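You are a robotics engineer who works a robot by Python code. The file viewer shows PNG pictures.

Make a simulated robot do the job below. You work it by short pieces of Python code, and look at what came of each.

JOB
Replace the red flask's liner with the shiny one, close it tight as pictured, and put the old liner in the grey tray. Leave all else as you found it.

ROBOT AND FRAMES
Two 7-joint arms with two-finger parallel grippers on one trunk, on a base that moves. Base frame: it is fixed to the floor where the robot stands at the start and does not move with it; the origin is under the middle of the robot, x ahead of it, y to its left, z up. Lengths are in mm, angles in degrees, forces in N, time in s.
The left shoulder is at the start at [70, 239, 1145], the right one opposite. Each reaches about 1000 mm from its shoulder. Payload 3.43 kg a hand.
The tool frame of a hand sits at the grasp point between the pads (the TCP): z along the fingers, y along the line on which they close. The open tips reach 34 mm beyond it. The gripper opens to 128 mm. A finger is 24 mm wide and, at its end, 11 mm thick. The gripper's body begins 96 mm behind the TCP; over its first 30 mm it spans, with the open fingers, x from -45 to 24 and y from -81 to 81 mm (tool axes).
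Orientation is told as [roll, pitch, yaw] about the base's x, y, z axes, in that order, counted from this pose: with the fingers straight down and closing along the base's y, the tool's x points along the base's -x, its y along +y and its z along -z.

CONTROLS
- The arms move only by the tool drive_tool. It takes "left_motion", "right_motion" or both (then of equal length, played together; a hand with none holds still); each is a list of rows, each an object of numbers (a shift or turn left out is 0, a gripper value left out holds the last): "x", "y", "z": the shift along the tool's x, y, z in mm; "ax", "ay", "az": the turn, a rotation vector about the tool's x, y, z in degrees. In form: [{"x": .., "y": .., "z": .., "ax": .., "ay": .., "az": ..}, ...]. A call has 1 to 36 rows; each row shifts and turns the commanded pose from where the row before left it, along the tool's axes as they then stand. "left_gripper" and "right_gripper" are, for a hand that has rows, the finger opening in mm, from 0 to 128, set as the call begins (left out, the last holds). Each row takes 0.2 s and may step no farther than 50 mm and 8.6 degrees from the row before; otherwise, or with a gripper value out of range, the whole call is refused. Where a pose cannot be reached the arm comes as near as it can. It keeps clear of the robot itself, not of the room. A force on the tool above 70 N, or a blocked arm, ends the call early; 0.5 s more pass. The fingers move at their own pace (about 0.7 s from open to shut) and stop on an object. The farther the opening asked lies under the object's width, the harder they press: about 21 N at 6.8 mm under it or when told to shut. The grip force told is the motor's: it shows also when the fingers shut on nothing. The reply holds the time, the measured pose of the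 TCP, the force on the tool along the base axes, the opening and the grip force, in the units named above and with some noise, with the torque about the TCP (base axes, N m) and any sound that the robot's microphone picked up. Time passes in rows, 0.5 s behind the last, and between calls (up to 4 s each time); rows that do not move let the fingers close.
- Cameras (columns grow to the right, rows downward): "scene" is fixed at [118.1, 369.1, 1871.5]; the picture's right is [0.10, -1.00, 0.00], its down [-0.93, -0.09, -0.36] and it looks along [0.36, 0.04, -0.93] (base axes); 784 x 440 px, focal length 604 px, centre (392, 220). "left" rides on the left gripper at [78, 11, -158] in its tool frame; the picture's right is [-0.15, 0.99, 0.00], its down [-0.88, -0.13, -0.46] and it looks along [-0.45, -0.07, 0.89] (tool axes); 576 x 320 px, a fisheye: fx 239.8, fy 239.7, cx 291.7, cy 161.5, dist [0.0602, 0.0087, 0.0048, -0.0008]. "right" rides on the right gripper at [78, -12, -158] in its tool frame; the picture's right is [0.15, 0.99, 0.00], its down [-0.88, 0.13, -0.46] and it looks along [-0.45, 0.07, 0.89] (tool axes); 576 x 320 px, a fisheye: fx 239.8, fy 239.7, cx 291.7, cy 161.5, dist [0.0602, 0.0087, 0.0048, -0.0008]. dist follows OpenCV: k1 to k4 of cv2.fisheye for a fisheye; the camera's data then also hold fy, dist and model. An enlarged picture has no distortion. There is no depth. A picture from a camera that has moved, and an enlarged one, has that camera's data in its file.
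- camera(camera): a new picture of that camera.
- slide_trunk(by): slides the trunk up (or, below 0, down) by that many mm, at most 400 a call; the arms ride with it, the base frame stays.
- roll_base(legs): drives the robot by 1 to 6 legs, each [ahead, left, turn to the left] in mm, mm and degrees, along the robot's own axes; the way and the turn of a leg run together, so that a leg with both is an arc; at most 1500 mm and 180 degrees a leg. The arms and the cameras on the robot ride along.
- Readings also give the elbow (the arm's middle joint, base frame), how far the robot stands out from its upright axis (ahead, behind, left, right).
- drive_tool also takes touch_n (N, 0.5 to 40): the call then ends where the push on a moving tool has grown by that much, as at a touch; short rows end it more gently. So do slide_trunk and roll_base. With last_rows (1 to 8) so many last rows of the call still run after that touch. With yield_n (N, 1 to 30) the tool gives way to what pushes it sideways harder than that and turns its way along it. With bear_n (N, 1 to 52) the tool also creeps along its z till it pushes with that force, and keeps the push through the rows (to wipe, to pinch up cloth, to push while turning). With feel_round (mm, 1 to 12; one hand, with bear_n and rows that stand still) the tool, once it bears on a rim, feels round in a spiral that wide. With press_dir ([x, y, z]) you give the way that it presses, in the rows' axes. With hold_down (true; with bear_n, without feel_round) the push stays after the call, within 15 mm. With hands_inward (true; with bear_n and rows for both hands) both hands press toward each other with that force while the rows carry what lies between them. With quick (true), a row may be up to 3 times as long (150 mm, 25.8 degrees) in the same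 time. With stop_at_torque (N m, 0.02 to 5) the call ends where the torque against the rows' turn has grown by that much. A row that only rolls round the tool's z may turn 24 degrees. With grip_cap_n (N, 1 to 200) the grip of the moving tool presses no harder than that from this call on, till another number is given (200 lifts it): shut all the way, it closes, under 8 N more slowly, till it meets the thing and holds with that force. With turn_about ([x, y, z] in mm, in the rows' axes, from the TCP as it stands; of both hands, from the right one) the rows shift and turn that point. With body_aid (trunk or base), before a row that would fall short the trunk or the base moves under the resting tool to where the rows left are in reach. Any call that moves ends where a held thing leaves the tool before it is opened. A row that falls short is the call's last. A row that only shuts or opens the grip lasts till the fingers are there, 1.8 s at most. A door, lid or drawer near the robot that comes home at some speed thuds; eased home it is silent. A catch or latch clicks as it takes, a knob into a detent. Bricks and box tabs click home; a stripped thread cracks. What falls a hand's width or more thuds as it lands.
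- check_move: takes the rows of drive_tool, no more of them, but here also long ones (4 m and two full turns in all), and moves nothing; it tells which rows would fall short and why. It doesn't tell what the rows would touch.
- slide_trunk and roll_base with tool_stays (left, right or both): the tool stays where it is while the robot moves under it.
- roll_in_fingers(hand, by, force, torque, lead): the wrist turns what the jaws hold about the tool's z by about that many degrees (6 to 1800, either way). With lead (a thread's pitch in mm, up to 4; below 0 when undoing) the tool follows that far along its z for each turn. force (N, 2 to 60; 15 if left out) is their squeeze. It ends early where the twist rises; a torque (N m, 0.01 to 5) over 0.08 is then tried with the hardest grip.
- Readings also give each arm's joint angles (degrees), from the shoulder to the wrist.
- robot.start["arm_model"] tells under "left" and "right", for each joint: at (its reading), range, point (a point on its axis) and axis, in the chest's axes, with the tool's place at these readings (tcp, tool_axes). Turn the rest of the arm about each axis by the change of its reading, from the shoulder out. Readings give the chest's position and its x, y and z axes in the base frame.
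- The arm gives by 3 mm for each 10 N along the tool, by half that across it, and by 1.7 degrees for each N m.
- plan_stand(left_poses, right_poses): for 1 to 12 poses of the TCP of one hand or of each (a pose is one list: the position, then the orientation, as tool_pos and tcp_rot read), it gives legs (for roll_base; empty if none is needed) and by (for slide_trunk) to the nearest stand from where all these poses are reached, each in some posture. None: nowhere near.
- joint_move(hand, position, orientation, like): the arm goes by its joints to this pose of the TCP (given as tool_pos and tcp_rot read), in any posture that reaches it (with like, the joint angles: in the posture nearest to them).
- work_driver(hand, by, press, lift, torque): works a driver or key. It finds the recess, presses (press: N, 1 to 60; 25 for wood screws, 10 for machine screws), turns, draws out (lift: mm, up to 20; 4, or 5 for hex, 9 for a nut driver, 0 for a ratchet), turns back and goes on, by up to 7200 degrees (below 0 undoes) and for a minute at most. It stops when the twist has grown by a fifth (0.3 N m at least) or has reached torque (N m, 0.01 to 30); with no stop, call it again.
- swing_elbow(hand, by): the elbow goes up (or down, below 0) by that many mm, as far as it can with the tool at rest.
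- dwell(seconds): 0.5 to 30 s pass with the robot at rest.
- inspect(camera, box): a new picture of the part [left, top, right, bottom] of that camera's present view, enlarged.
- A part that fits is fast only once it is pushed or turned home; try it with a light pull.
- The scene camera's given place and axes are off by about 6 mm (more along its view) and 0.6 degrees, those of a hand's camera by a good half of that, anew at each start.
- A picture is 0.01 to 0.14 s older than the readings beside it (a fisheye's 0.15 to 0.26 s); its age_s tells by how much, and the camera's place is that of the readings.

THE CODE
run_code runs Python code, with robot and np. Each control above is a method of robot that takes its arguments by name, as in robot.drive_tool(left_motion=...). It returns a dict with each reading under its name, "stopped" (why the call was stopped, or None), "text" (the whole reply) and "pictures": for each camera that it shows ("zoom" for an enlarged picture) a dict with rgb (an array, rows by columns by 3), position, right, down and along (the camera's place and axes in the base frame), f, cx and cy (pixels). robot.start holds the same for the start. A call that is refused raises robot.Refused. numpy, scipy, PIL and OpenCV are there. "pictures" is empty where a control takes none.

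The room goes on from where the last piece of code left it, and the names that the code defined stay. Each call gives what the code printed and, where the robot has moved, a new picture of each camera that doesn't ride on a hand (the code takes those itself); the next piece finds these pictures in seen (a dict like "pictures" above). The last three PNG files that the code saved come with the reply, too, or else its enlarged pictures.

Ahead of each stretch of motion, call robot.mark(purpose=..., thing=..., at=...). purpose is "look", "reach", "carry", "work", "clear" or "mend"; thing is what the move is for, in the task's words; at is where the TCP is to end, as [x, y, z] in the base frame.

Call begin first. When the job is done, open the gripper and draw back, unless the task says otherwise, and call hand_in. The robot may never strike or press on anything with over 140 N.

Request:
begin()

```text
The code runs in /workdir/runs/start0.
time_s: 0.0
left_tool_pos: [79.9, 691.0, 1009.8]
left_tcp_rot: [0.0, 0.1, 0.0]
left_ft_force: [0.6, 0.9, 0.3]
left_ft_torque: [-0.04, -0.02, 0.01]
left_gripper_width: 127.9
left_grasp_force: 0.0
left_joint angles: [106.6, 37.8, 73.7, 117.2, 75.8, 89.3, 23.3]
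left_elbow: [370.5, 528.4, 1245.5]
right_tool_pos: [359.1, 45.1, 1106.6]
right_tcp_rot: [0.0, 0.1, 0.0]
right_ft_force: [-0.1, -0.3, 0.3]
right_ft_torque: [0.01, -0.01, 0.0]
right_gripper_width: 128.1
right_grasp_force: 0.0
right_joint angles: [96.4, 3.1, -60.9, 119.7, -68.7, 111.7, -57.7]
right_elbow: [491.8, -234.8, 1210.4]
trunk travel left (down, up): [-625.0, 315.0]
robot x, y, heading: [1.8, -3.3, 0.2]
stands out: [575.0, 299.0, 772.0, 317.0]
chest position: [2.7, 2.5, 1143.6]
chest axes: [[1.0, 0.0, -0.0032], [0.0, 1.0, -0.0022], [0.0032, 0.0022, 1.0]]
at 0 s; pictures: scene
```

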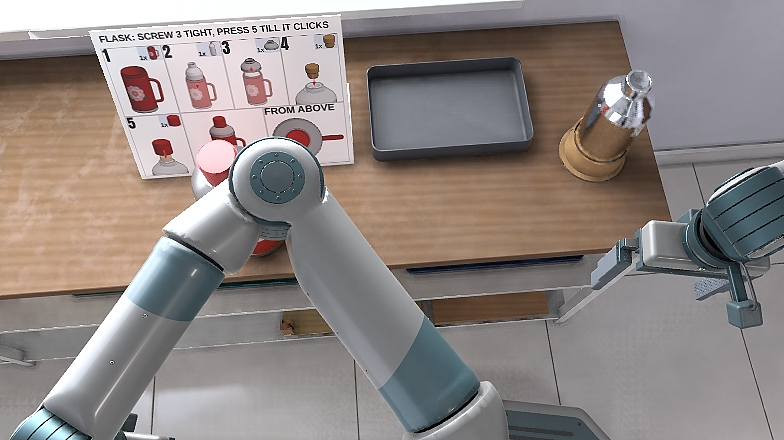

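```python
import numpy as np
from PIL import Image
print({k:(v if k!='pictures' else None) for k,v in robot.start.items() if k not in('text',)})
def save(p,name,scale=1):
    im=Image.fromarray(p['rgb'].astype(np.uint8))
    if scale!=1: im=im.resize((int(im.width*scale),int(im.height*scale)),Image.LANCZOS)
    im.save(name)
r=robot.inspect(camera='scene',box=[80,0,370,190]); print(r['text']); save(r['pictures']['zoom'],'z1.png')
r=robot.camera(camera='left'); print(r['text']); L0=r['pictures']['left']; save(L0,'l.png',2)
r=robot.camera(camera='right'); print(r['text']); R0=r['pictures']['right']; save(R0,'r.png',2)
```

```text
{'stopped': None, 'time_s': 0.0, 'left_tool_pos': [79.9, 691.0, 1009.8], 'left_tcp_rot': [0.0, 0.1, 0.0], 'left_ft_force': [0.6, 0.9, 0.3], 'left_ft_torque': [-0.04, -0.02, 0.01], 'left_gripper_width': 127.9, 'left_grasp_force': 0.0, 'left_joint angles': [106.6, 37.8, 73.7, 117.2, 75.8, 89.3, 23.3], 'left_elbow': [370.5, 528.4, 1245.5], 'right_tool_pos': [359.1, 45.1, 1106.6], 'right_tcp_rot': [0.0, 0.1, 0.0], 'right_ft_force': [-0.1, -0.3, 0.3], 'right_ft_torque': [0.01, -0.01, 0.0], 'right_gripper_width': 128.1, 'right_grasp_force': 0.0, 'right_joint angles': [96.4, 3.1, -60.9, 119.7, -68.7, 111.7, -57.7], 'right_elbow': [491.8, -234.8, 1210.4], 'trunk travel left (down, up)': [-625.0, 315.0], 'robot x, y, heading': [1.8, -3.3, 0.2], 'stands out': [575.0, 299.0, 772.0, 317.0], 'chest position': [2.7, 2.5, 1143.6], 'chest axes': [[1.0, 0.0, -0.0032], [0.0, 1.0, -0.0022], [0.0032, 0.0022, 1.0]], 'pictures': None, 'arm_model': {'left': {'at': [106.58, 37.79, 73.71, 117.16, 75.82, 89.34, 23.28], 'range': [[-66.0, 170.0], [-23.0, 147.0], [-147.0, 147.0], [2.0, 144.0], [-164.0, 164.0], [-115.0, 115.0], [-172.0, 172.0]], 'point': [[66.4, 160.8, 0.9],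 [66.4, 236.9, 1.1], [163.6, 315.6, 30.6], [369.5, 524.0, 102.6], [283.0, 595.6, 109.1], [72.7, 686.1, 105.6], [73.0, 686.3, 50.6]], 'axis': [[0.0, -1.0, -0.0022], [-0.2884, -0.0021, 0.9575], [-0.7567, -0.6122, -0.2293], [-0.1123, -0.2238, 0.9681], [0.9185, -0.3952, 0.0152], [-0.3952, -0.9186, -0.0051], [-0.0054, -0.0032, 1.0]], 'slides': [False, False, False, False, False, False, False], 'tcp': [74.0, 686.9, -130.4], 'tool_axes': [[-1.0, 0.0, -0.0054], [0.0, 1.0, 0.0032], [0.0054, 0.0032, -1.0]]}, 'right': {'at': [96.41, 3.14, -60.86, 119.73, -68.72, 111.69, -57.65], 'range': [[-66.0, 170.0], [-23.0, 147.0], [-147.0, 147.0], [2.0, 144.0], [-164.0, 164.0], [-115.0, 115.0], [-172.0, 172.0]], 'point': [[66.4, -165.8, 0.2], [66.4, -241.9, 0.0], [193.8, -249.0, 14.8], [491.0, -237.1, 65.1], [465.2, -140.2, 116.1], [351.0, 39.2, 200.7], [351.3, 39.4, 145.7]], 'axis': [[0.0, -1.0, -0.0022], [0.1147, 0.0022, -0.9934], [0.9919, -0.0551, 0.1144], [-0.1267, -0.4881, 0.8636], [-0.4991, 0.7837, 0.3697], [-0.8448, -0.5351, -0.0061], [0.0052, 0.0033, -1.0]], 'slides': [False, False, False, False, False, False, False], 'tcp': [352.2, 40.0, -35.3], 'tool_axes': [[-1.0, -0.0001, -0.0052], [-0.0001, 1.0, 0.0033], [0.0052, 0.0033, -1.0]]}}}
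2.32 times; it has an f, cx and cy of its own
taken
taken
at 0 s; pictures: z1.png, l.png, r.png
```

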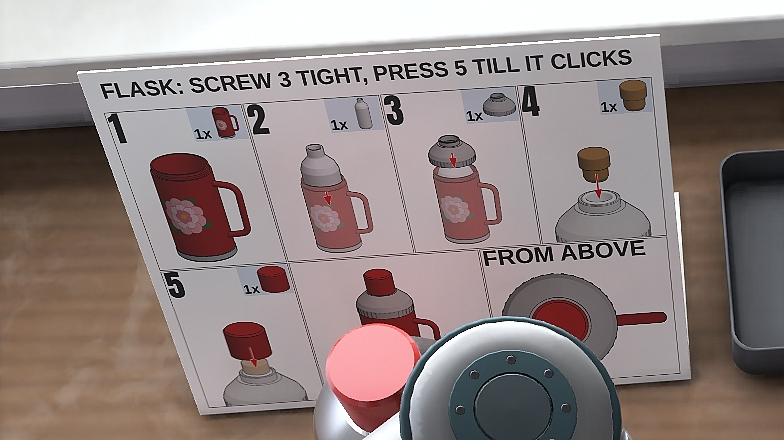

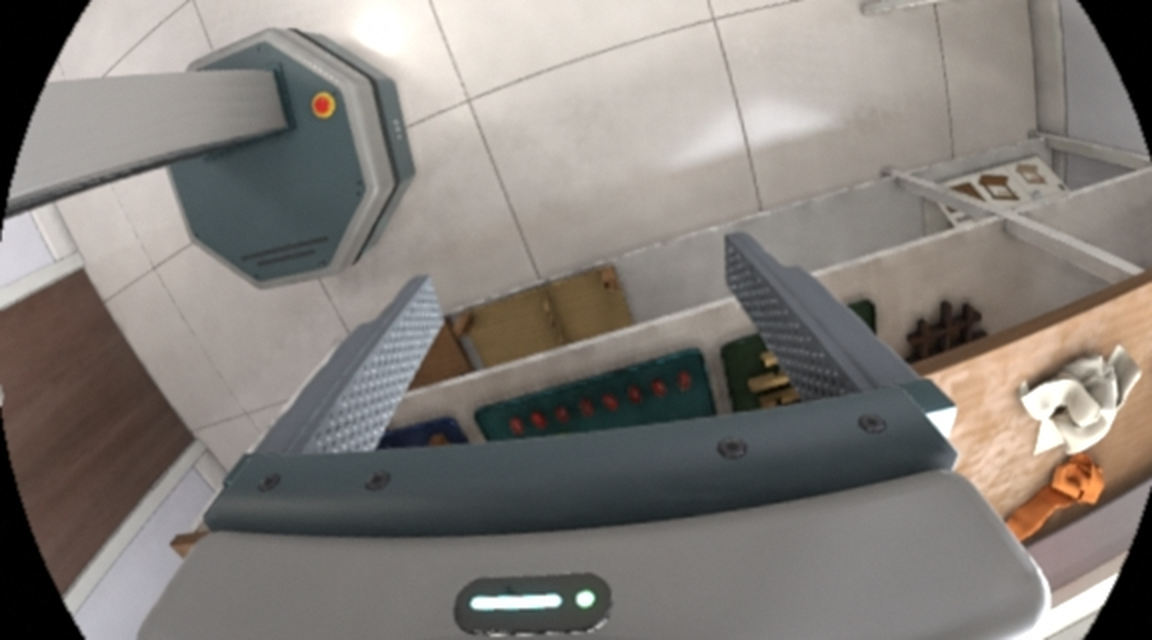

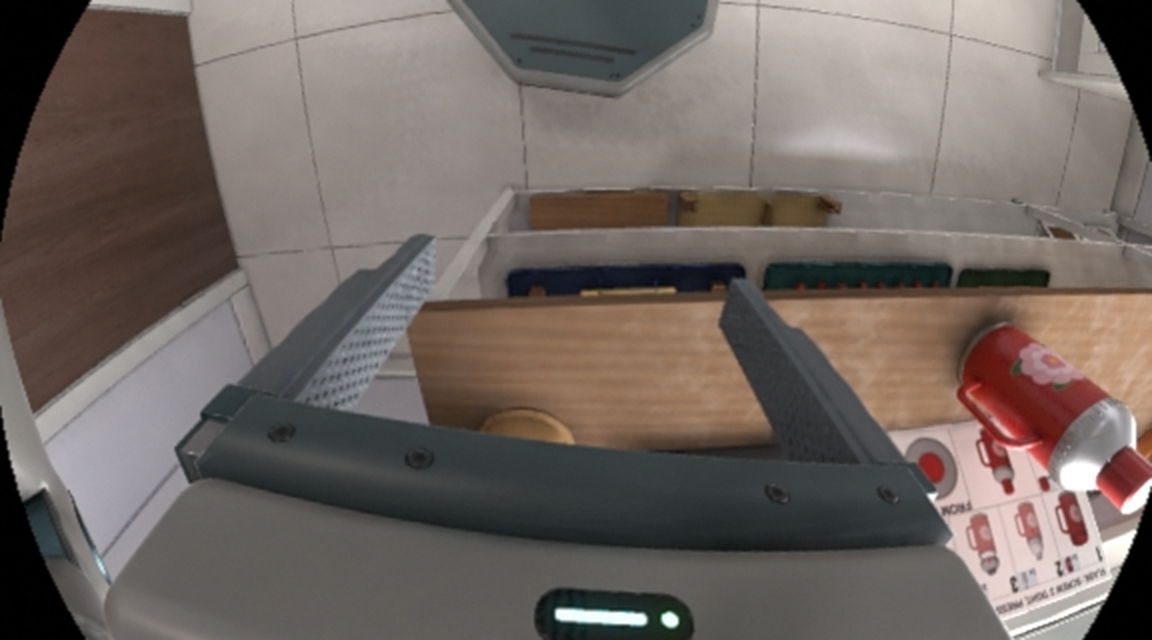

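```python
r=robot.inspect(camera='right',box=[456,140,576,270]); print(r['text']); Z1=r['pictures']['zoom']; save(Z1,'z1.png',1.5)
r=robot.inspect(camera='scene',box=[520,50,700,200]); print(r['text']); Z2=r['pictures']['zoom']; save(Z2,'z2.png',1.5)
r=robot.inspect(camera='scene',box=[160,120,330,270]); print(r['text']); Z3=r['pictures']['zoom']; save(Z3,'z3.png',1.5)
for p in (Z1,Z2,Z3,R0,L0,robot.start['pictures']['scene']): print({k:(v if k!='rgb' else v.shape) for k,v in p.items()})
```

```text
1.05 times; it has an f, cx and cy of its own
2.93 times; it has an f, cx and cy of its own
2.93 times; it has an f, cx and cy of its own
{'position': array([ 281.4,   33.1, 1265.5]), 'right': array([-1.459e-01,  9.893e-01, -5.000e-04]), 'down': array([0.8811, 0.1302, 0.4548]), 'along': array([ 0.45  ,  0.066 , -0.8906]), 'f': 251.6, 'cx': 36.3, 'cy': 36.3, 'age_s': 0.197, 'rgb': (576, 576, 3)}
{'position': array([ 118.1,  369.1, 1871.5]), 'right': array([ 0.0968, -0.9953,  0.    ]), 'down': array([-0.9277, -0.0903, -0.3622]), 'along': array([ 0.3605,  0.0351, -0.9321]), 'f': 1773.0, 'cx': -247.5, 'cy': 498.7, 'age_s': 0.105, 'rgb': (440, 784, 3)}
{'position': array([ 118.1,  369.1, 1871.5]), 'right': array([ 0.0968, -0.9953,  0.    ]), 'down': array([-0.9277, -0.0903, -0.3622]), 'along': array([ 0.3605,  0.0351, -0.9321]), 'f': 1773.0, 'cx': 823.2, 'cy': 293.3, 'age_s': 0.105, 'rgb': (440, 784, 3)}
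{'position': array([ 281.4,   33.1, 1265.5]), 'right': array([-1.459e-01,  9.893e-01, -5.000e-04]), 'down': array([0.8811, 0.1302, 0.4548]), 'along': array([ 0.45  ,  0.066 , -0.8906]), 'f': 239.8, 'cx': 291.7, 'cy': 161.5, 'fy': 239.7, 'dist': array([ 0.0602,  0.0087,  0.0048, -0.0008]), 'model': 'fisheye', 'age_s': 0.197, 'rgb': (320, 576, 3)}
{'position': array([   2.3,  703.7, 1168.1]), 'right': array([ 0.1461,  0.9892, -0.0011]), 'down': array([ 0.8809, -0.1296,  0.4553]), 'along': array([ 0.4503, -0.0675, -0.8904]), 'f': 239.8, 'cx': 291.7, 'cy': 161.5, 'fy': 239.7, 'dist': array([ 0.0602,  0.0087,  0.0048, -0.0008]), 'model': 'fisheye', 'age_s': 0.188, 'rgb': (320, 576, 3)}
{'position': array([ 118.1,  369.1, 1871.5]), 'right': array([ 0.0968, -0.9953,  0.    ]), 'down': array([-0.9277, -0.0903, -0.3622]), 'along': array([ 0.3605,  0.0351, -0.9321]), 'f': 604.4, 'cx': 392.0, 'cy': 220.0, 'age_s': 0.105, 'rgb': (440, 784, 3)}
at 0 s; pictures: z1.png, z2.png, z3.png
```

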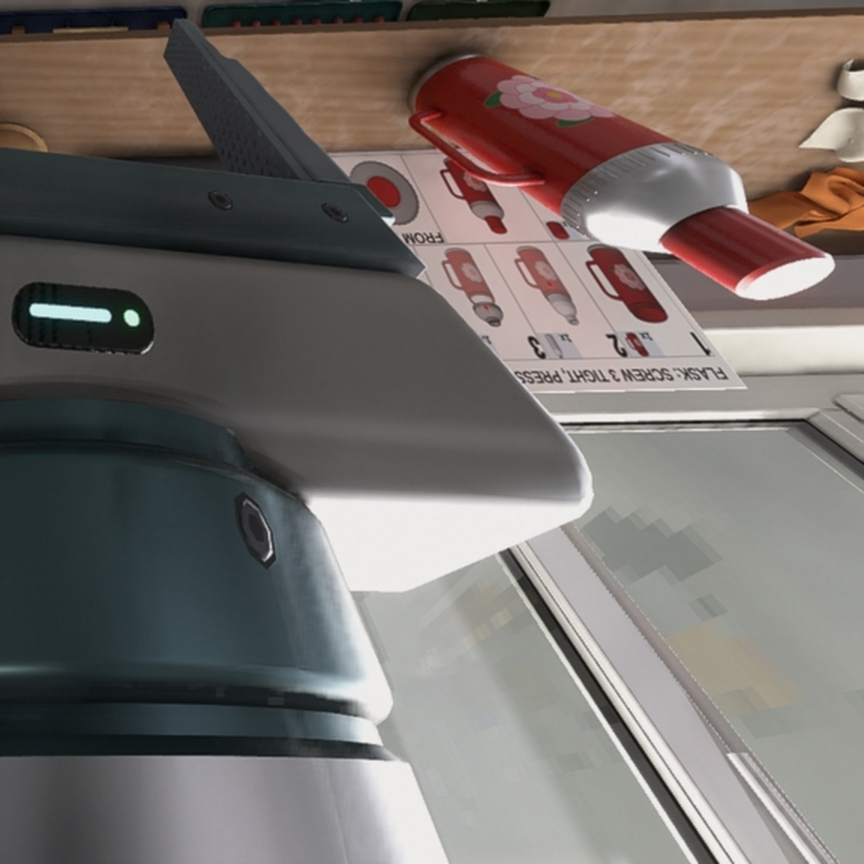

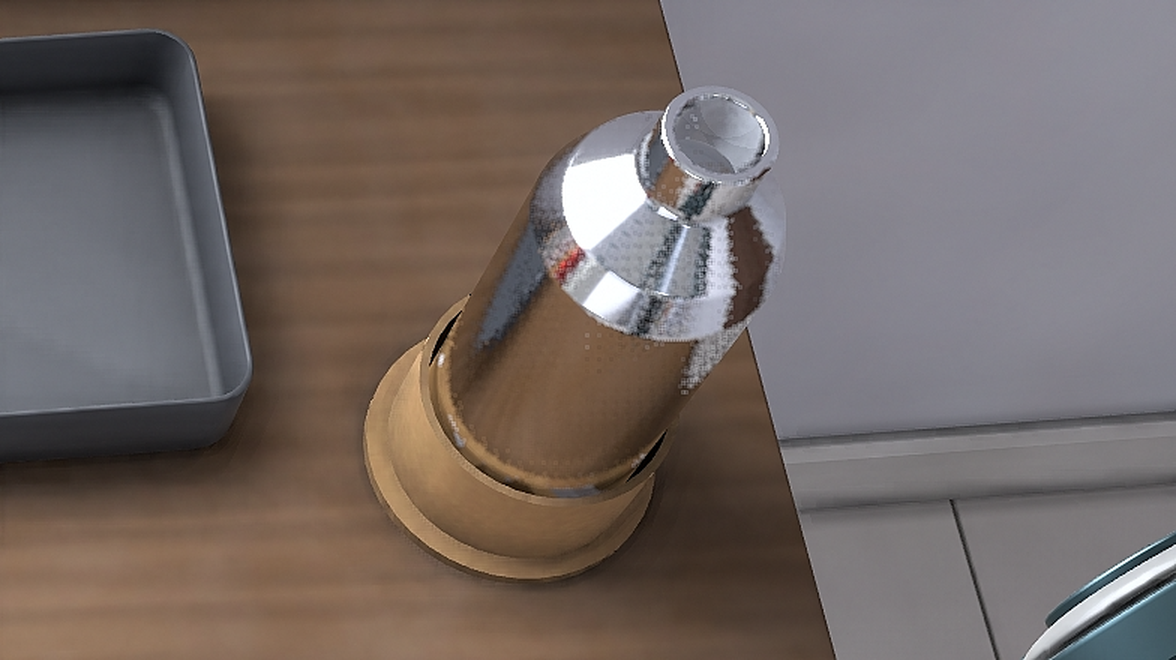

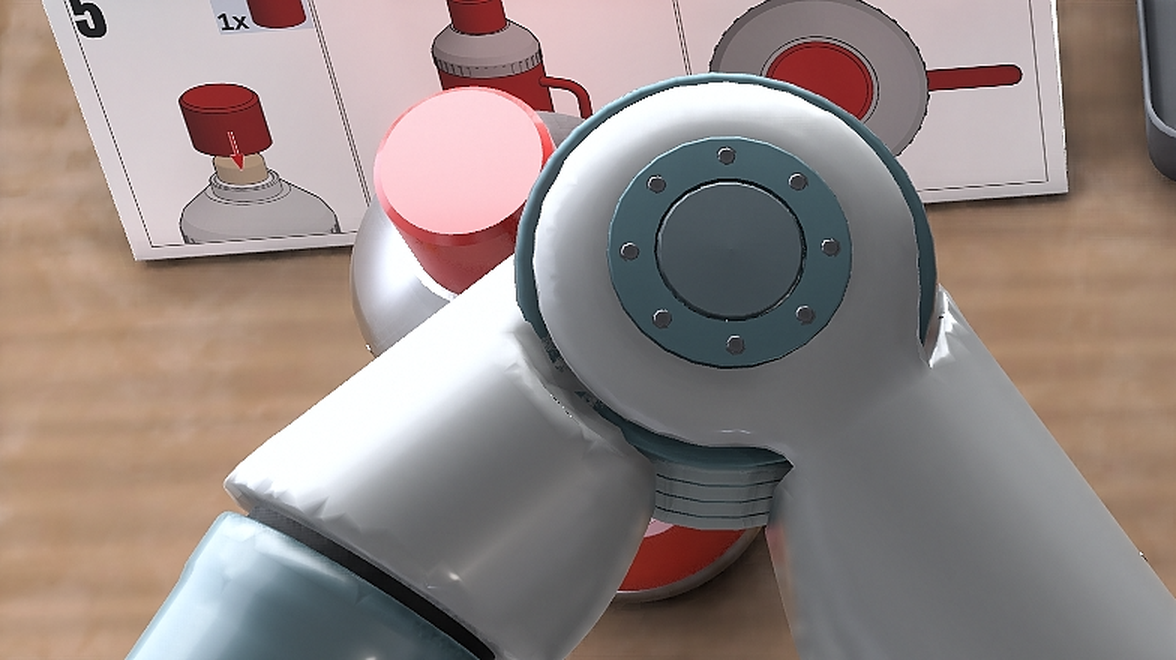

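```python
import cv2
from scipy.spatial.transform import Rotation as Rot
np.set_printoptions(precision=1,suppress=True)
def ray(p,u,v):
    if p.get('model')=='fisheye':
        K=np.array([[p['f'],0,p['cx']],[0,p['fy'],p['cy']],[0,0,1.]])
        x=(u-p['cx'])/p['f']; y=(v-p['cy'])/p['fy']; td=np.hypot(x,y); k=p['dist']; t=td
        for i in range(30):
            f=t*(1+k[0]*t**2+k[1]*t**4+k[2]*t**6+k[3]*t**8)-td
            df=1+3*k[0]*t**2+5*k[1]*t**4+7*k[2]*t**6+9*k[3]*t**8
            t-=f/df
        c=np.array([np.sin(t)*x/max(td,1e-9),np.sin(t)*y/max(td,1e-9),np.cos(t)])
    else:
        c=np.array([(u-p['cx'])/p['f'],(v-p['cy'])/p['f'],1.])
    d=c[0]*np.array(p['right'])+c[1]*np.array(p['down'])+c[2]*np.array(p['along'])
    return np.array(p['position'],float),d/np.linalg.norm(d)
def proj(p,X):
    X=np.atleast_2d(np.array(X,float))-p['position']
    c=np.stack([X@p['right'],X@p['down'],X@p['along']],1)
    if p.get('model')=='fisheye':
        r=np.hypot(c[:,0],c[:,1]); t=np.arctan2(r,c[:,2]); k=p['dist']
        td=t*(1+k[0]*t**2+k[1]*t**4+k[2]*t**6+k[3]*t**8)
        return np.stack([p['cx']+p['f']*td*c[:,0]/np.maximum(r,1e-9),p['cy']+p['fy']*td*c[:,1]/np.maximum(r,1e-9)],1)
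    return np.stack([p['cx']+p['f']*c[:,0]/c[:,2],p['cy']+p['f']*c[:,1]/c[:,2]],1)
def tri(*rays):
    A=np.zeros((3,3));b=np.zeros(3)
    for o,d in rays:
        M=np.eye(3)-np.outer(d,d);A+=M;b+=M@o
    X=np.linalg.solve(A,b)
    return X,[round(float(np.linalg.norm(np.cross(X-o,d))),1) for o,d in rays]
def onz(p,u,v,z):
    o,d=ray(p,u,v); return o+d*(z-o[2])/d[2]
S0=robot.start['pictures']['scene']
print('cup top',tri(ray(Z3,465/1.5,160/1.5),ray(Z1,785/1.5,276/1.5)))
# sheet corners
print('sheet topleft',tri(ray(S0,89,31),ray(Z1,747/1.5,390/1.5)))
# table near right corner
print('table corner', tri(ray(S0,679,247),ray(R0,407/2,306/2)))
print('sheet "1"',tri(ray(S0,105,55),ray(Z1,704/1.5,346/1.5)))
print('from above center',tri(ray(Z3,820/1.5,90/1.5),ray(Z1,384/1.5,191/1.5)))
```

```text
cup top (array([ 496.5,  665.8, 1074.8]), [4.6, 4.6])
sheet topleft (array([ 721.1,  935.8, 1046.4]), [3.2, 3.2])
table corner (array([ 538.5, -139.5,  775.6]), [1.9, 1.9])
sheet "1" (array([ 701.5,  919.4, 1010.4]), [3.0, 3.0])
from above center (array([660. , 605.3, 840.5]), [2.8, 2.8])
at 0 s; pictures: none, as the robot has not moved
```

```python
r=robot.inspect(camera='right',box=[475,155,545,230]); print(r['text']); Z4=r['pictures']['zoom']; save(Z4,'z1.png',1.5)
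r=robot.inspect(camera='right',box=[520,190,576,260]); print(r['text']); Z5=r['pictures']['zoom']; save(Z5,'z2.png',1.5)
r=robot.inspect(camera='scene',box=[350,40,550,180]); print(r['text']); Z6=r['pictures']['zoom']; save(Z6,'z3.png',1.5)
for p in (Z4,Z5,Z6): print({k:(v if k!='rgb' else v.shape) for k,v in p.items()})
```

```text
3.69 times; it has an f, cx and cy of its own
1.21 times; it has an f, cx and cy of its own
3.14 times; it has an f, cx and cy of its own
{'position': array([ 281.4,   33.1, 1265.5]), 'right': array([-0.1,  1. , -0. ]), 'down': array([0.9, 0.1, 0.5]), 'along': array([ 0.5,  0.1, -0.9]), 'f': 883.7, 'cx': -803.4, 'cy': 118.3, 'age_s': 0.197, 'rgb': (576, 576, 3)}
{'position': array([ 281.4,   33.1, 1265.5]), 'right': array([-0.1,  1. , -0. ]), 'down': array([0.9, 0.1, 0.5]), 'along': array([ 0.5,  0.1, -0.9]), 'f': 290.0, 'cx': -46.1, 'cy': -46.1, 'age_s': 0.197, 'rgb': (576, 576, 3)}
{'position': array([ 118.1,  369.1, 1871.5]), 'right': array([ 0.1, -1. ,  0. ]), 'down': array([-0.9, -0.1, -0.4]), 'along': array([ 0.4,  0. , -0.9]), 'f': 1899.7, 'cx': 209.7, 'cy': 565.7, 'age_s': 0.105, 'rgb': (440, 784, 3)}
at 0 s; pictures: z1.png, z2.png, z3.png
```

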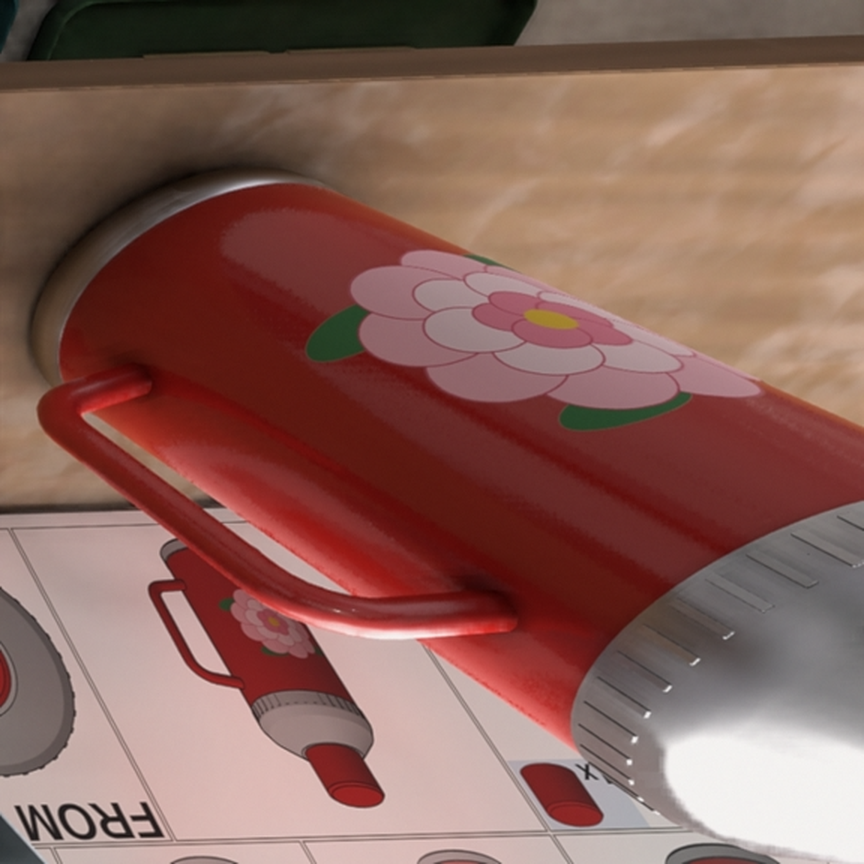

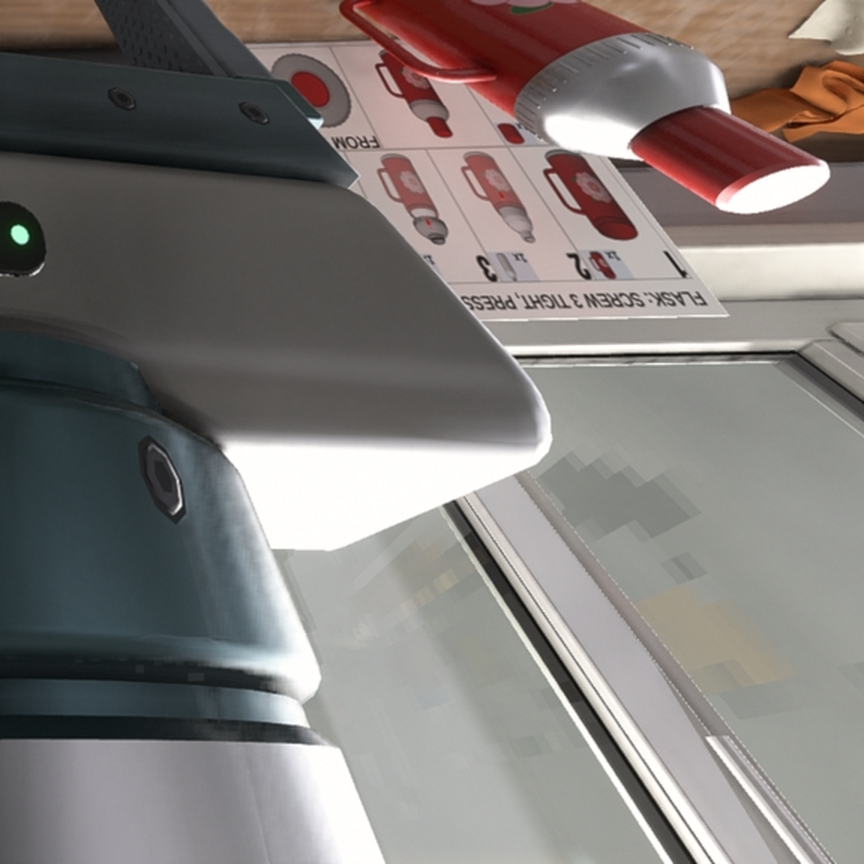

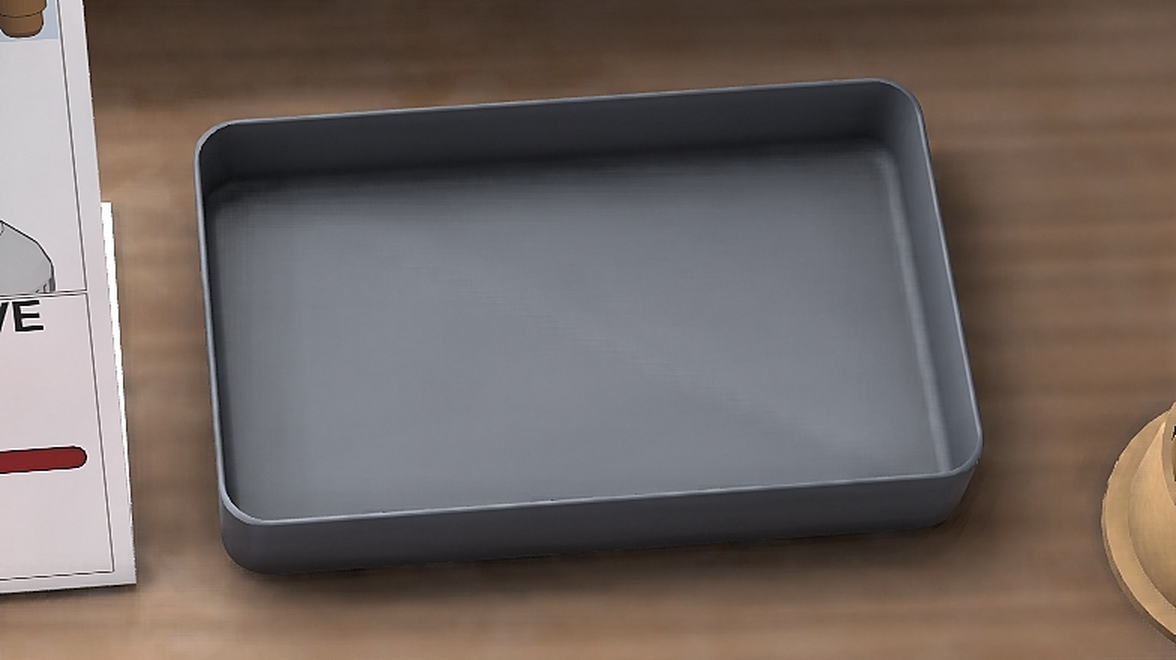

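```python
r=robot.inspect(camera='scene',box=[560,190,740,300]); Z7=r['pictures']['zoom']; save(Z7,'z1.png',1.5)
r=robot.inspect(camera='right',box=[190,135,300,235]); Z8=r['pictures']['zoom']; save(Z8,'z2.png',1.5)
r=robot.inspect(camera='scene',box=[0,200,200,312]); Z9=r['pictures']['zoom']; save(Z9,'z3.png',1.5)
```

```text
at 0 s; pictures: z1.png, z2.png, z3.png
```

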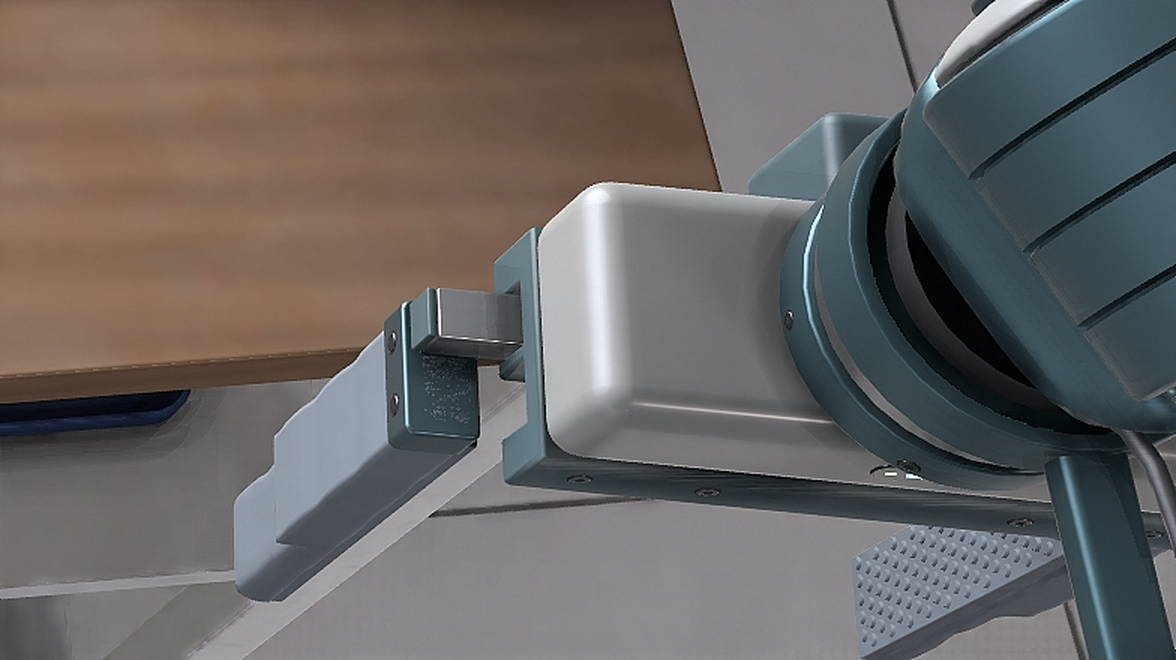

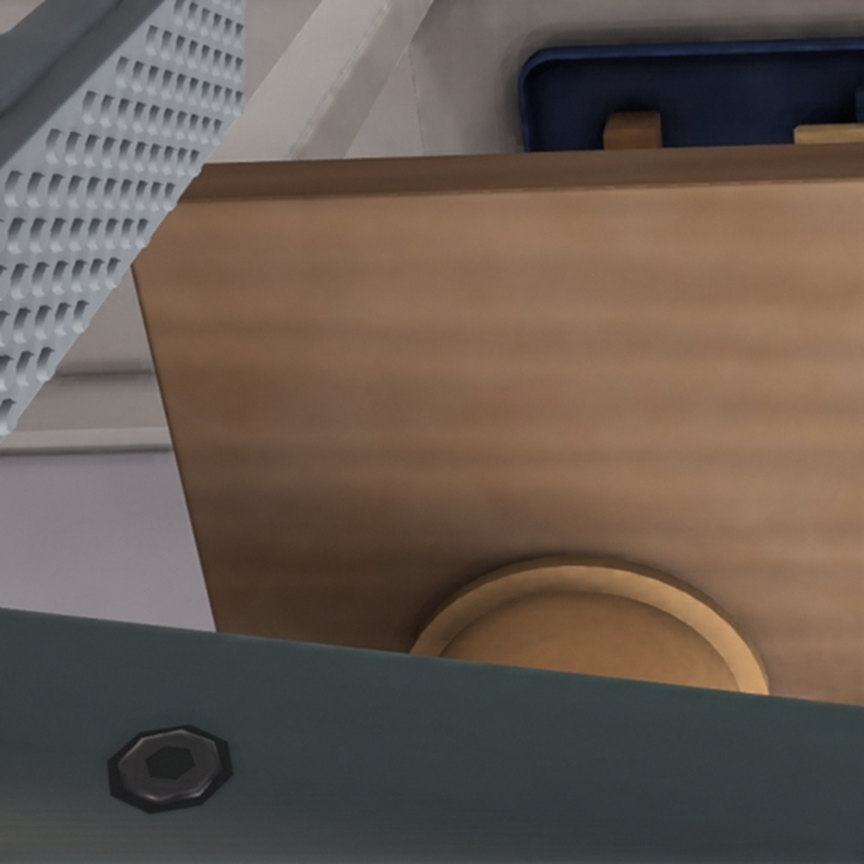

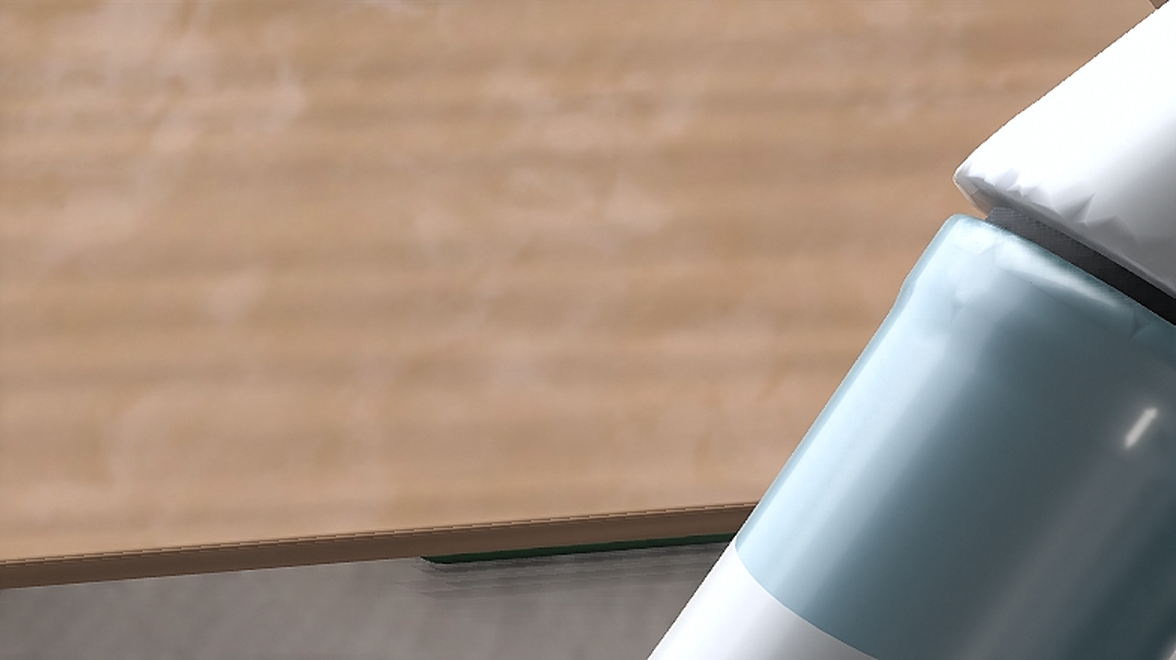

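```python
for z in (740,760,770,780,790,800):
    print(z,'side',onz(Z7,671/1.5,0,z),onz(Z7,722/1.5,190/1.5,z),'|',onz(Z8,132/1.5,262/1.5,z),onz(Z8,216/1.5,630/1.5,z))
    print('   front',onz(Z7,0,377/1.5,z),onz(Z9,0,561/1.5,z),'|',onz(Z8,200/1.5,200/1.5,z),onz(Z8,864/1.5,181/1.5,z),onz(Z4,864/1.5,62/1.5,z), '|',onz(L0,950/2,372/2,z),onz(L0,1150/2,283/2,z))
```

```text
740 side [ 675.2 -136.   740. ] [ 606.6 -148.4  740. ] | [ 586.8 -151.5  740. ] [ 742.4 -124.1  740. ]
   front [517.2  91.8 740. ] [ 329.  1144.1  740. ] | [ 559.8 -128.5  740. ] [520.6  89.2 740. ] [363.5 935.6 740. ] | [ 356.2 1123.1  740. ] [ 276.  1524.2  740. ]
760 side [ 665.4 -127.   760. ] [ 598.  -139.2  760. ] | [ 575.2 -144.5  760. ] [ 724.9 -118.1  760. ]
   front [510.2  96.7 760. ] [ 325.3 1130.4  760. ] | [ 549.2 -122.4  760. ] [511.5  87.  760. ] [360.4 901.3 760. ] | [ 339.7 1103.5  760. ] [ 263.2 1485.8  760. ]
770 side [ 660.4 -122.6  770. ] [ 593.6 -134.7  770. ] | [ 569.4 -141.   770. ] [ 716.1 -115.1  770. ]
   front [506.6  99.1 770. ] [ 323.5 1123.6  770. ] | [ 543.9 -119.3  770. ] [507.  86. 770.] [358.8 884.1 770. ] | [ 331.4 1093.7  770. ] [ 256.8 1466.7  770. ]
780 side [ 655.5 -118.1  780. ] [ 589.3 -130.1  780. ] | [ 563.6 -137.5  780. ] [ 707.3 -112.1  780. ]
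   front [503.1 101.6 780. ] [ 321.6 1116.7  780. ] | [ 538.6 -116.2  780. ] [502.4  84.9 780. ] [357.3 866.9 780. ] | [ 323.1 1083.9  780. ] [ 250.4 1447.5  780. ]
790 side [ 650.6 -113.6  790. ] [ 585.  -125.5  790. ] | [ 557.7 -134.   790. ] [ 698.5 -109.1  790. ]
   front [499.6 104.  790. ] [ 319.7 1109.9  790. ] | [ 533.3 -113.1  790. ] [497.9  83.8 790. ] [355.7 849.7 790. ] | [ 314.9 1074.1  790. ] [ 244.  1428.3  790. ]
800 side [ 645.7 -109.2  800. ] [ 580.7 -120.9  800. ] | [ 551.9 -130.5  800. ] [ 689.8 -106.1  800. ]
   front [496.1 106.5 800. ] [ 317.9 1103.   800. ] | [ 528.  -110.1  800. ] [493.3  82.8 800. ] [354.2 832.6 800. ] | [ 306.6 1064.3  800. ] [ 237.6 1409.2  800. ]
at 0 s; pictures: none, as the robot has not moved
```

```python
from scipy.optimize import least_squares
from PIL import ImageDraw
def fitcirc(p,pts,z,s=1.5):
    P=np.array([onz(p,u/s,v/s,z)[:2] for u,v in pts])
    f=lambda q:np.hypot(P[:,0]-q[0],P[:,1]-q[1])-q[2]
    o=least_squares(f,[*P.mean(0),30]); return o.x,np.abs(o.fun).max()
def overlay(p,circs,name,s=1.5,lines=()):
    im=Image.fromarray(p['rgb'].astype(np.uint8)); im=im.resize((int(im.width*s),int(im.height*s)),Image.LANCZOS); d=ImageDraw.Draw(im)
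    t=np.linspace(0,2*np.pi,90)
    for x,y,z,r in circs:
        q=proj(p,np.stack([x+r*np.cos(t),y+r*np.sin(t),z+0*t],1))*s
        for a in q: d.ellipse([a[0]-1,a[1]-1,a[0]+1,a[1]+1],fill=(0,255,0))
    for L in lines:
        q=proj(p,L)*s; d.line([tuple(a) for a in q],fill=(255,255,0))
    im.save(name)
cupS=[(375,170),(400,113),(470,87),(525,106),(550,150),(510,235),(450,246),(395,220)]
cupR=[(716,203),(750,175),(800,158),(829,170),(810,195),(760,213)]
for z in (1060,1070,1080): print('cup',z,fitcirc(Z3,cupS,z),fitcirc(Z5,cupR,z))
baseR=[(36,370),(32,325),(60,272),(130,210),(200,178),(260,168),(310,178)]
baseS=[(612,601),(650,600),(700,584),(740,555),(760,530)]
for z in (770,780,790): print('base',z,fitcirc(Z4,baseR,z),fitcirc(Z3,baseS,z))
shR=[(575,755),(571,725),(590,675),(640,620),(720,560),(800,522),(860,502)]
for z in (960,970,980,990,1000): print('shoulder low',z,fitcirc(Z4,shR,z))
stS=[(364,440),(375,392),(420,343),(380,500),(440,557),(520,582),(600,565),(648,512)]
stR=[(412,652),(450,602),(510,567),(580,556),(660,571),(730,615),(768,680)]
for z in (770,780,790): print('stand',z,fitcirc(Z2,stS,z),fitcirc(Z8,stR,z))
lt=[(662,130),(680,96),(715,86),(755,100),(779,145),(765,172),(730,183),(685,168)]
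for z in (990,1000,1010,1020,1030): print('liner top',z,fitcirc(Z2,lt,z))
ls=[(531,215),(545,270),(590,317),(660,341),(720,335),(765,300),(786,230)]
for z in (940,950,960,970,980): print('liner sh',z,fitcirc(Z2,ls,z))
sr=[(421,360),(430,410),(470,467),(540,502),(600,502),(650,475),(440,320)]
for z in (810,820,830,840): print('stand rim',z,fitcirc(Z2,sr,z))
```

```text
cup 1060 (array([506.2, 671.2,  30.3]), np.float64(1.5479054415364821)) (array([509.4, 712.7,  34.9]), np.float64(3.4731684093104853))
cup 1070 (array([501.4, 667.4,  30. ]), np.float64(1.5288308212209891)) (array([498.3, 679.6,  33.2]), np.float64(3.3041577811802725))
cup 1080 (array([496.7, 663.7,  29.6]), np.float64(1.5097562006627996)) (array([487.2, 646.5,  31.5]), np.float64(3.135147153083551))
base 770 (array([501.1, 684.8,  63.7]), np.float64(0.5018222272441051)) (array([506.4, 671.8,  63.1]), np.float64(0.04362040881207463))
base 780 (array([496.7, 671.6,  62.4]), np.float64(0.49169463417518955)) (array([502.9, 669. ,  62.5]), np.float64(0.04322439964514757))
base 790 (array([492.2, 658.5,  61.1]), np.float64(0.48156704132549777)) (array([499.4, 666.3,  61.9]), np.float64(0.04282839047055376))
shoulder low 960 (array([508.3, 715.5,  68.8]), np.float64(0.759536355777584))
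shoulder low 970 (array([500.9, 693.1,  66.6]), np.float64(0.7346742815347227))
shoulder low 980 (array([493.5, 670.8,  64.3]), np.float64(0.7098122072305983))
shoulder low 990 (array([486. , 648.5,  62.1]), np.float64(0.6849501338063533))
shoulder low 1000 (array([478.6, 626.1,  59.8]), np.float64(0.6600880596731926))
stand 770 (array([731.3,  17.4,  67.4]), np.float64(0.6633522270392973)) (array([730.7,  20.4,  66.8]), np.float64(0.5652720335136081))
stand 780 (array([725.7,  20.6,  66.8]), np.float64(0.6573299727382391)) (array([721.7,  20.6,  65.5]), np.float64(0.5538639255512265))
stand 790 (array([720.2,  23.8,  66.2]), np.float64(0.6513077122018842)) (array([712.6,  20.9,  64.1]), np.float64(0.5424558098079117))
liner top 990 (array([756.3,   2.6,  22.4]), np.float64(0.32363001209466447))
liner top 1000 (array([749.1,   6.8,  22.2]), np.float64(0.31995865441127336))
liner top 1010 (array([741.8,  11. ,  21.9]), np.float64(0.31628730266165306))
liner top 1020 (array([734.6,  15.1,  21.7]), np.float64(0.31261594450152685))
liner top 1030 (array([727.3,  19.3,  21.4]), np.float64(0.308944589829224))
liner sh 940 (array([743.5,   9.7,  51.5]), np.float64(1.098992278851071))
liner sh 950 (array([736.8,  13.6,  51. ]), np.float64(1.0871941891646273))
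liner sh 960 (array([730.1,  17.5,  50.4]), np.float64(1.0753960982957764))
liner sh 970 (array([723.4,  21.3,  49.9]), np.float64(1.0635979995442355))
liner sh 980 (array([716.6,  25.2,  49.3]), np.float64(1.0517999094001382))
stand rim 810 (array([743.3,  10.2,  58.8]), np.float64(0.9692094559479685))
stand rim 820 (array([737.4,  13.6,  58.2]), np.float64(0.9600788877339568))
stand rim 830 (array([731.5,  17. ,  57.7]), np.float64(0.9509483261970146))
stand rim 840 (array([725.6,  20.4,  57.1]), np.float64(0.941817757744488))
at 0 s; pictures: none, as the robot has not moved
```

```python
def az(p,u,v,s=1.5):
    o,d=ray(p,u/s,v/s); return np.degrees(np.arctan2(d[1],d[0]))
np.set_printoptions(precision=2,suppress=True)
print('body up',[round(az(Z4,*q),2) for q in [(340,195),(470,254),(760,380),(860,424)]])
print('body lo',[round(az(Z4,*q),2) for q in [(120,438),(200,495),(450,662),(570,745)]])
print('cup',[round(az(Z5,*q),2) for q in [(715,108),(815,155),(640,158),(716,205)]])
print('sh',[round(az(Z5,*q),2) for q in [(660,36),(700,51),(520,118),(540,135)]])
print('handle',[round(az(Z4,*q),2) for q in [(70,440),(150,500),(230,565)]])
overlay(Z4,[(498,672,778,62),(498,672,980,63),(498,672,995,63),(498,672,790,60)],'z1.png')
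overlay(Z5,[(498,672,1073,31),(498,672,1025,31),(498,672,980,63),(498,672,995,63)],'z2.png')
overlay(Z3,[(498,667,1074,31),(498,667,1025,31),(498,667,980,63),(498,667,995,63),(500,668,778,62)],'z3.png')
for z in (778,820,830):
    print(z,[onz(Z6,u/1.5,v/1.5,z)[:2] for u,v in [(190,122),(915,75),(988,472),(222,524)]], 'bottom',[onz(Z6,u/1.5,v/1.5,z)[:2] for u,v in [(260,574),(930,526)]])
```

```text
body up [np.float64(76.57), np.float64(76.55), np.float64(76.65), np.float64(76.67)]
body lo [np.float64(66.17), np.float64(66.16), np.float64(66.38), np.float64(66.4)]
cup [np.float64(73.99), np.float64(74.18), np.float64(68.95), np.float64(69.01)]
sh [np.float64(76.6), np.float64(76.76), np.float64(66.64), np.float64(66.45)]
handle [np.float64(65.11), np.float64(65.08), np.float64(64.93)]
778 [array([890.03, 501.44]), array([947.93, 172.23]), array([743.81, 136.37]), array([686.45, 464.49])] bottom [array([664.15, 445.71]), array([715.  , 160.92])]
820 [array([860.39, 496.35]), array([916.06, 179.79]), array([719.78, 145.31]), array([664.62, 460.83])] bottom [array([643.18, 442.76]), array([692.07, 168.92])]
830 [array([853.33, 495.14]), array([908.47, 181.59]), array([714.05, 147.44]), array([659.42, 459.95])] bottom [array([638.19, 442.06]), array([686.61, 170.82])]
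at 0 s; pictures: z1.png, z2.png, z3.png
```

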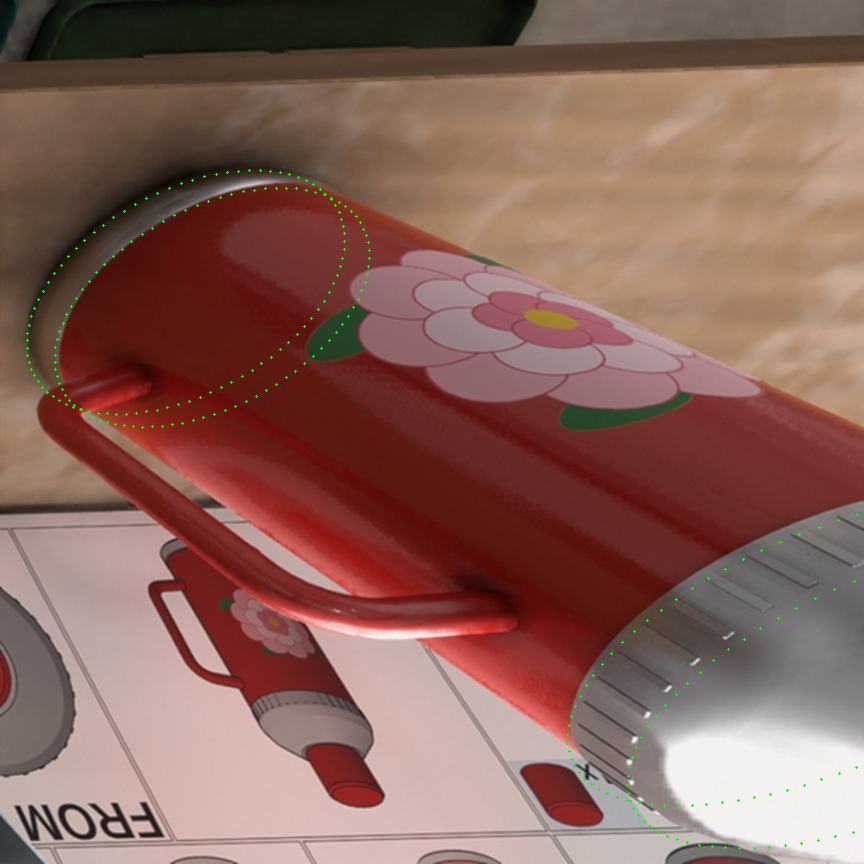

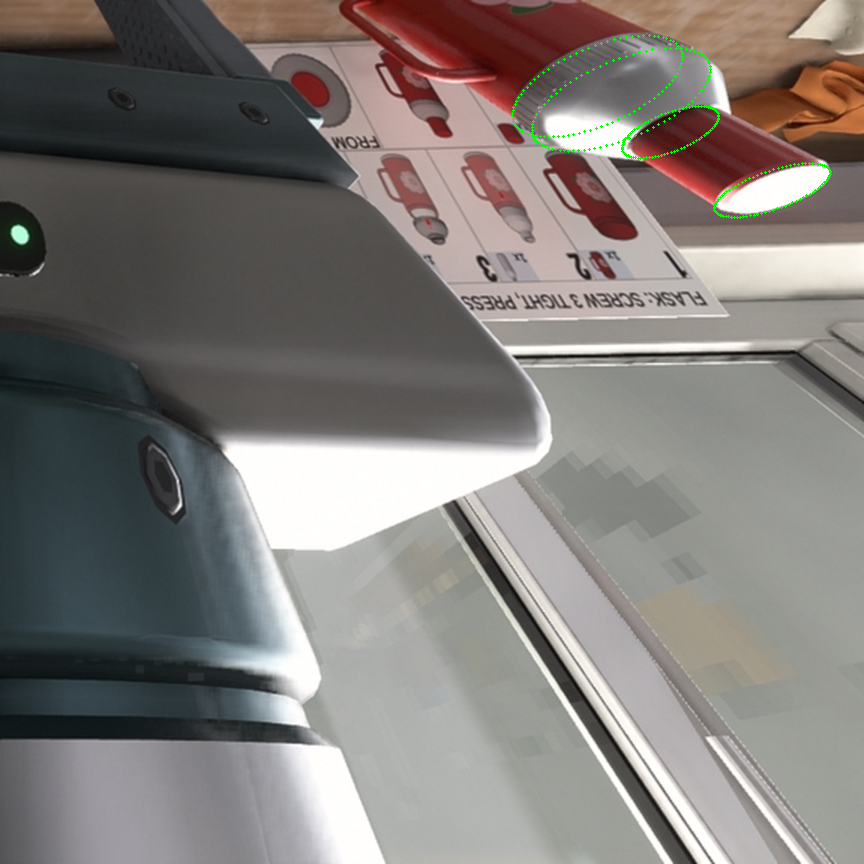

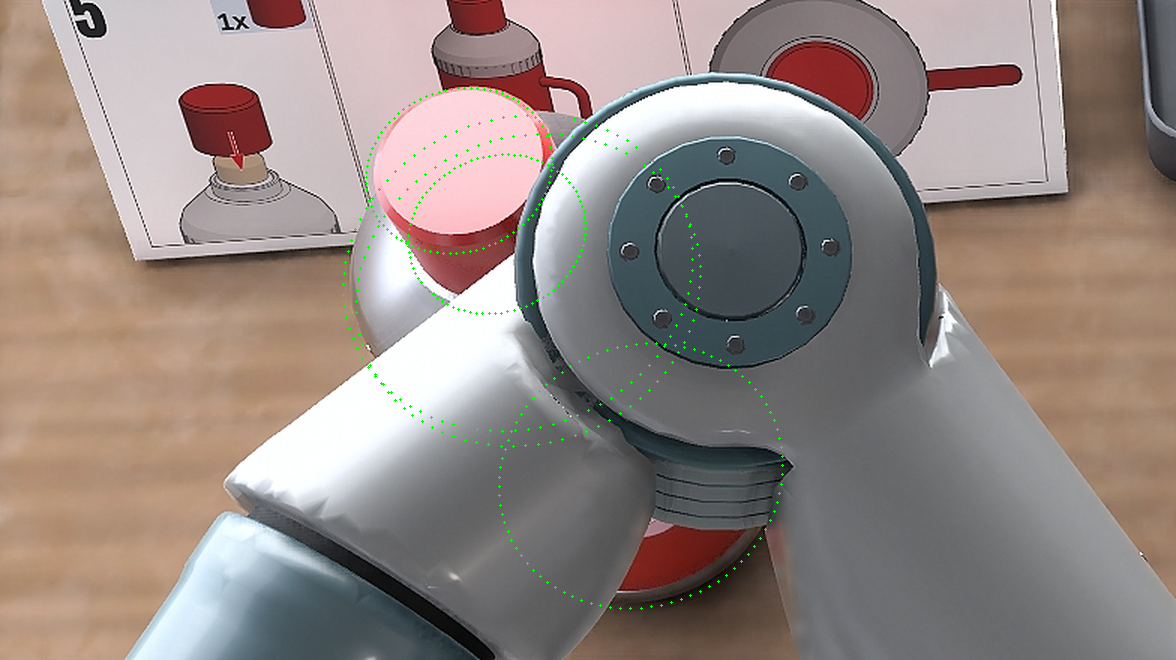

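```python
r=robot.inspect(camera='scene',box=[225,30,350,110]); save(r['pictures']['zoom'],'z1.png',1.5)
r=robot.inspect(camera='scene',box=[120,105,250,180]); save(r['pictures']['zoom'],'z2.png',1.5)
r=robot.inspect(camera='scene',box=[100,40,230,120]); save(r['pictures']['zoom'],'z3.png',1.5)
```

```text
at 0 s; pictures: z1.png, z2.png, z3.png
```

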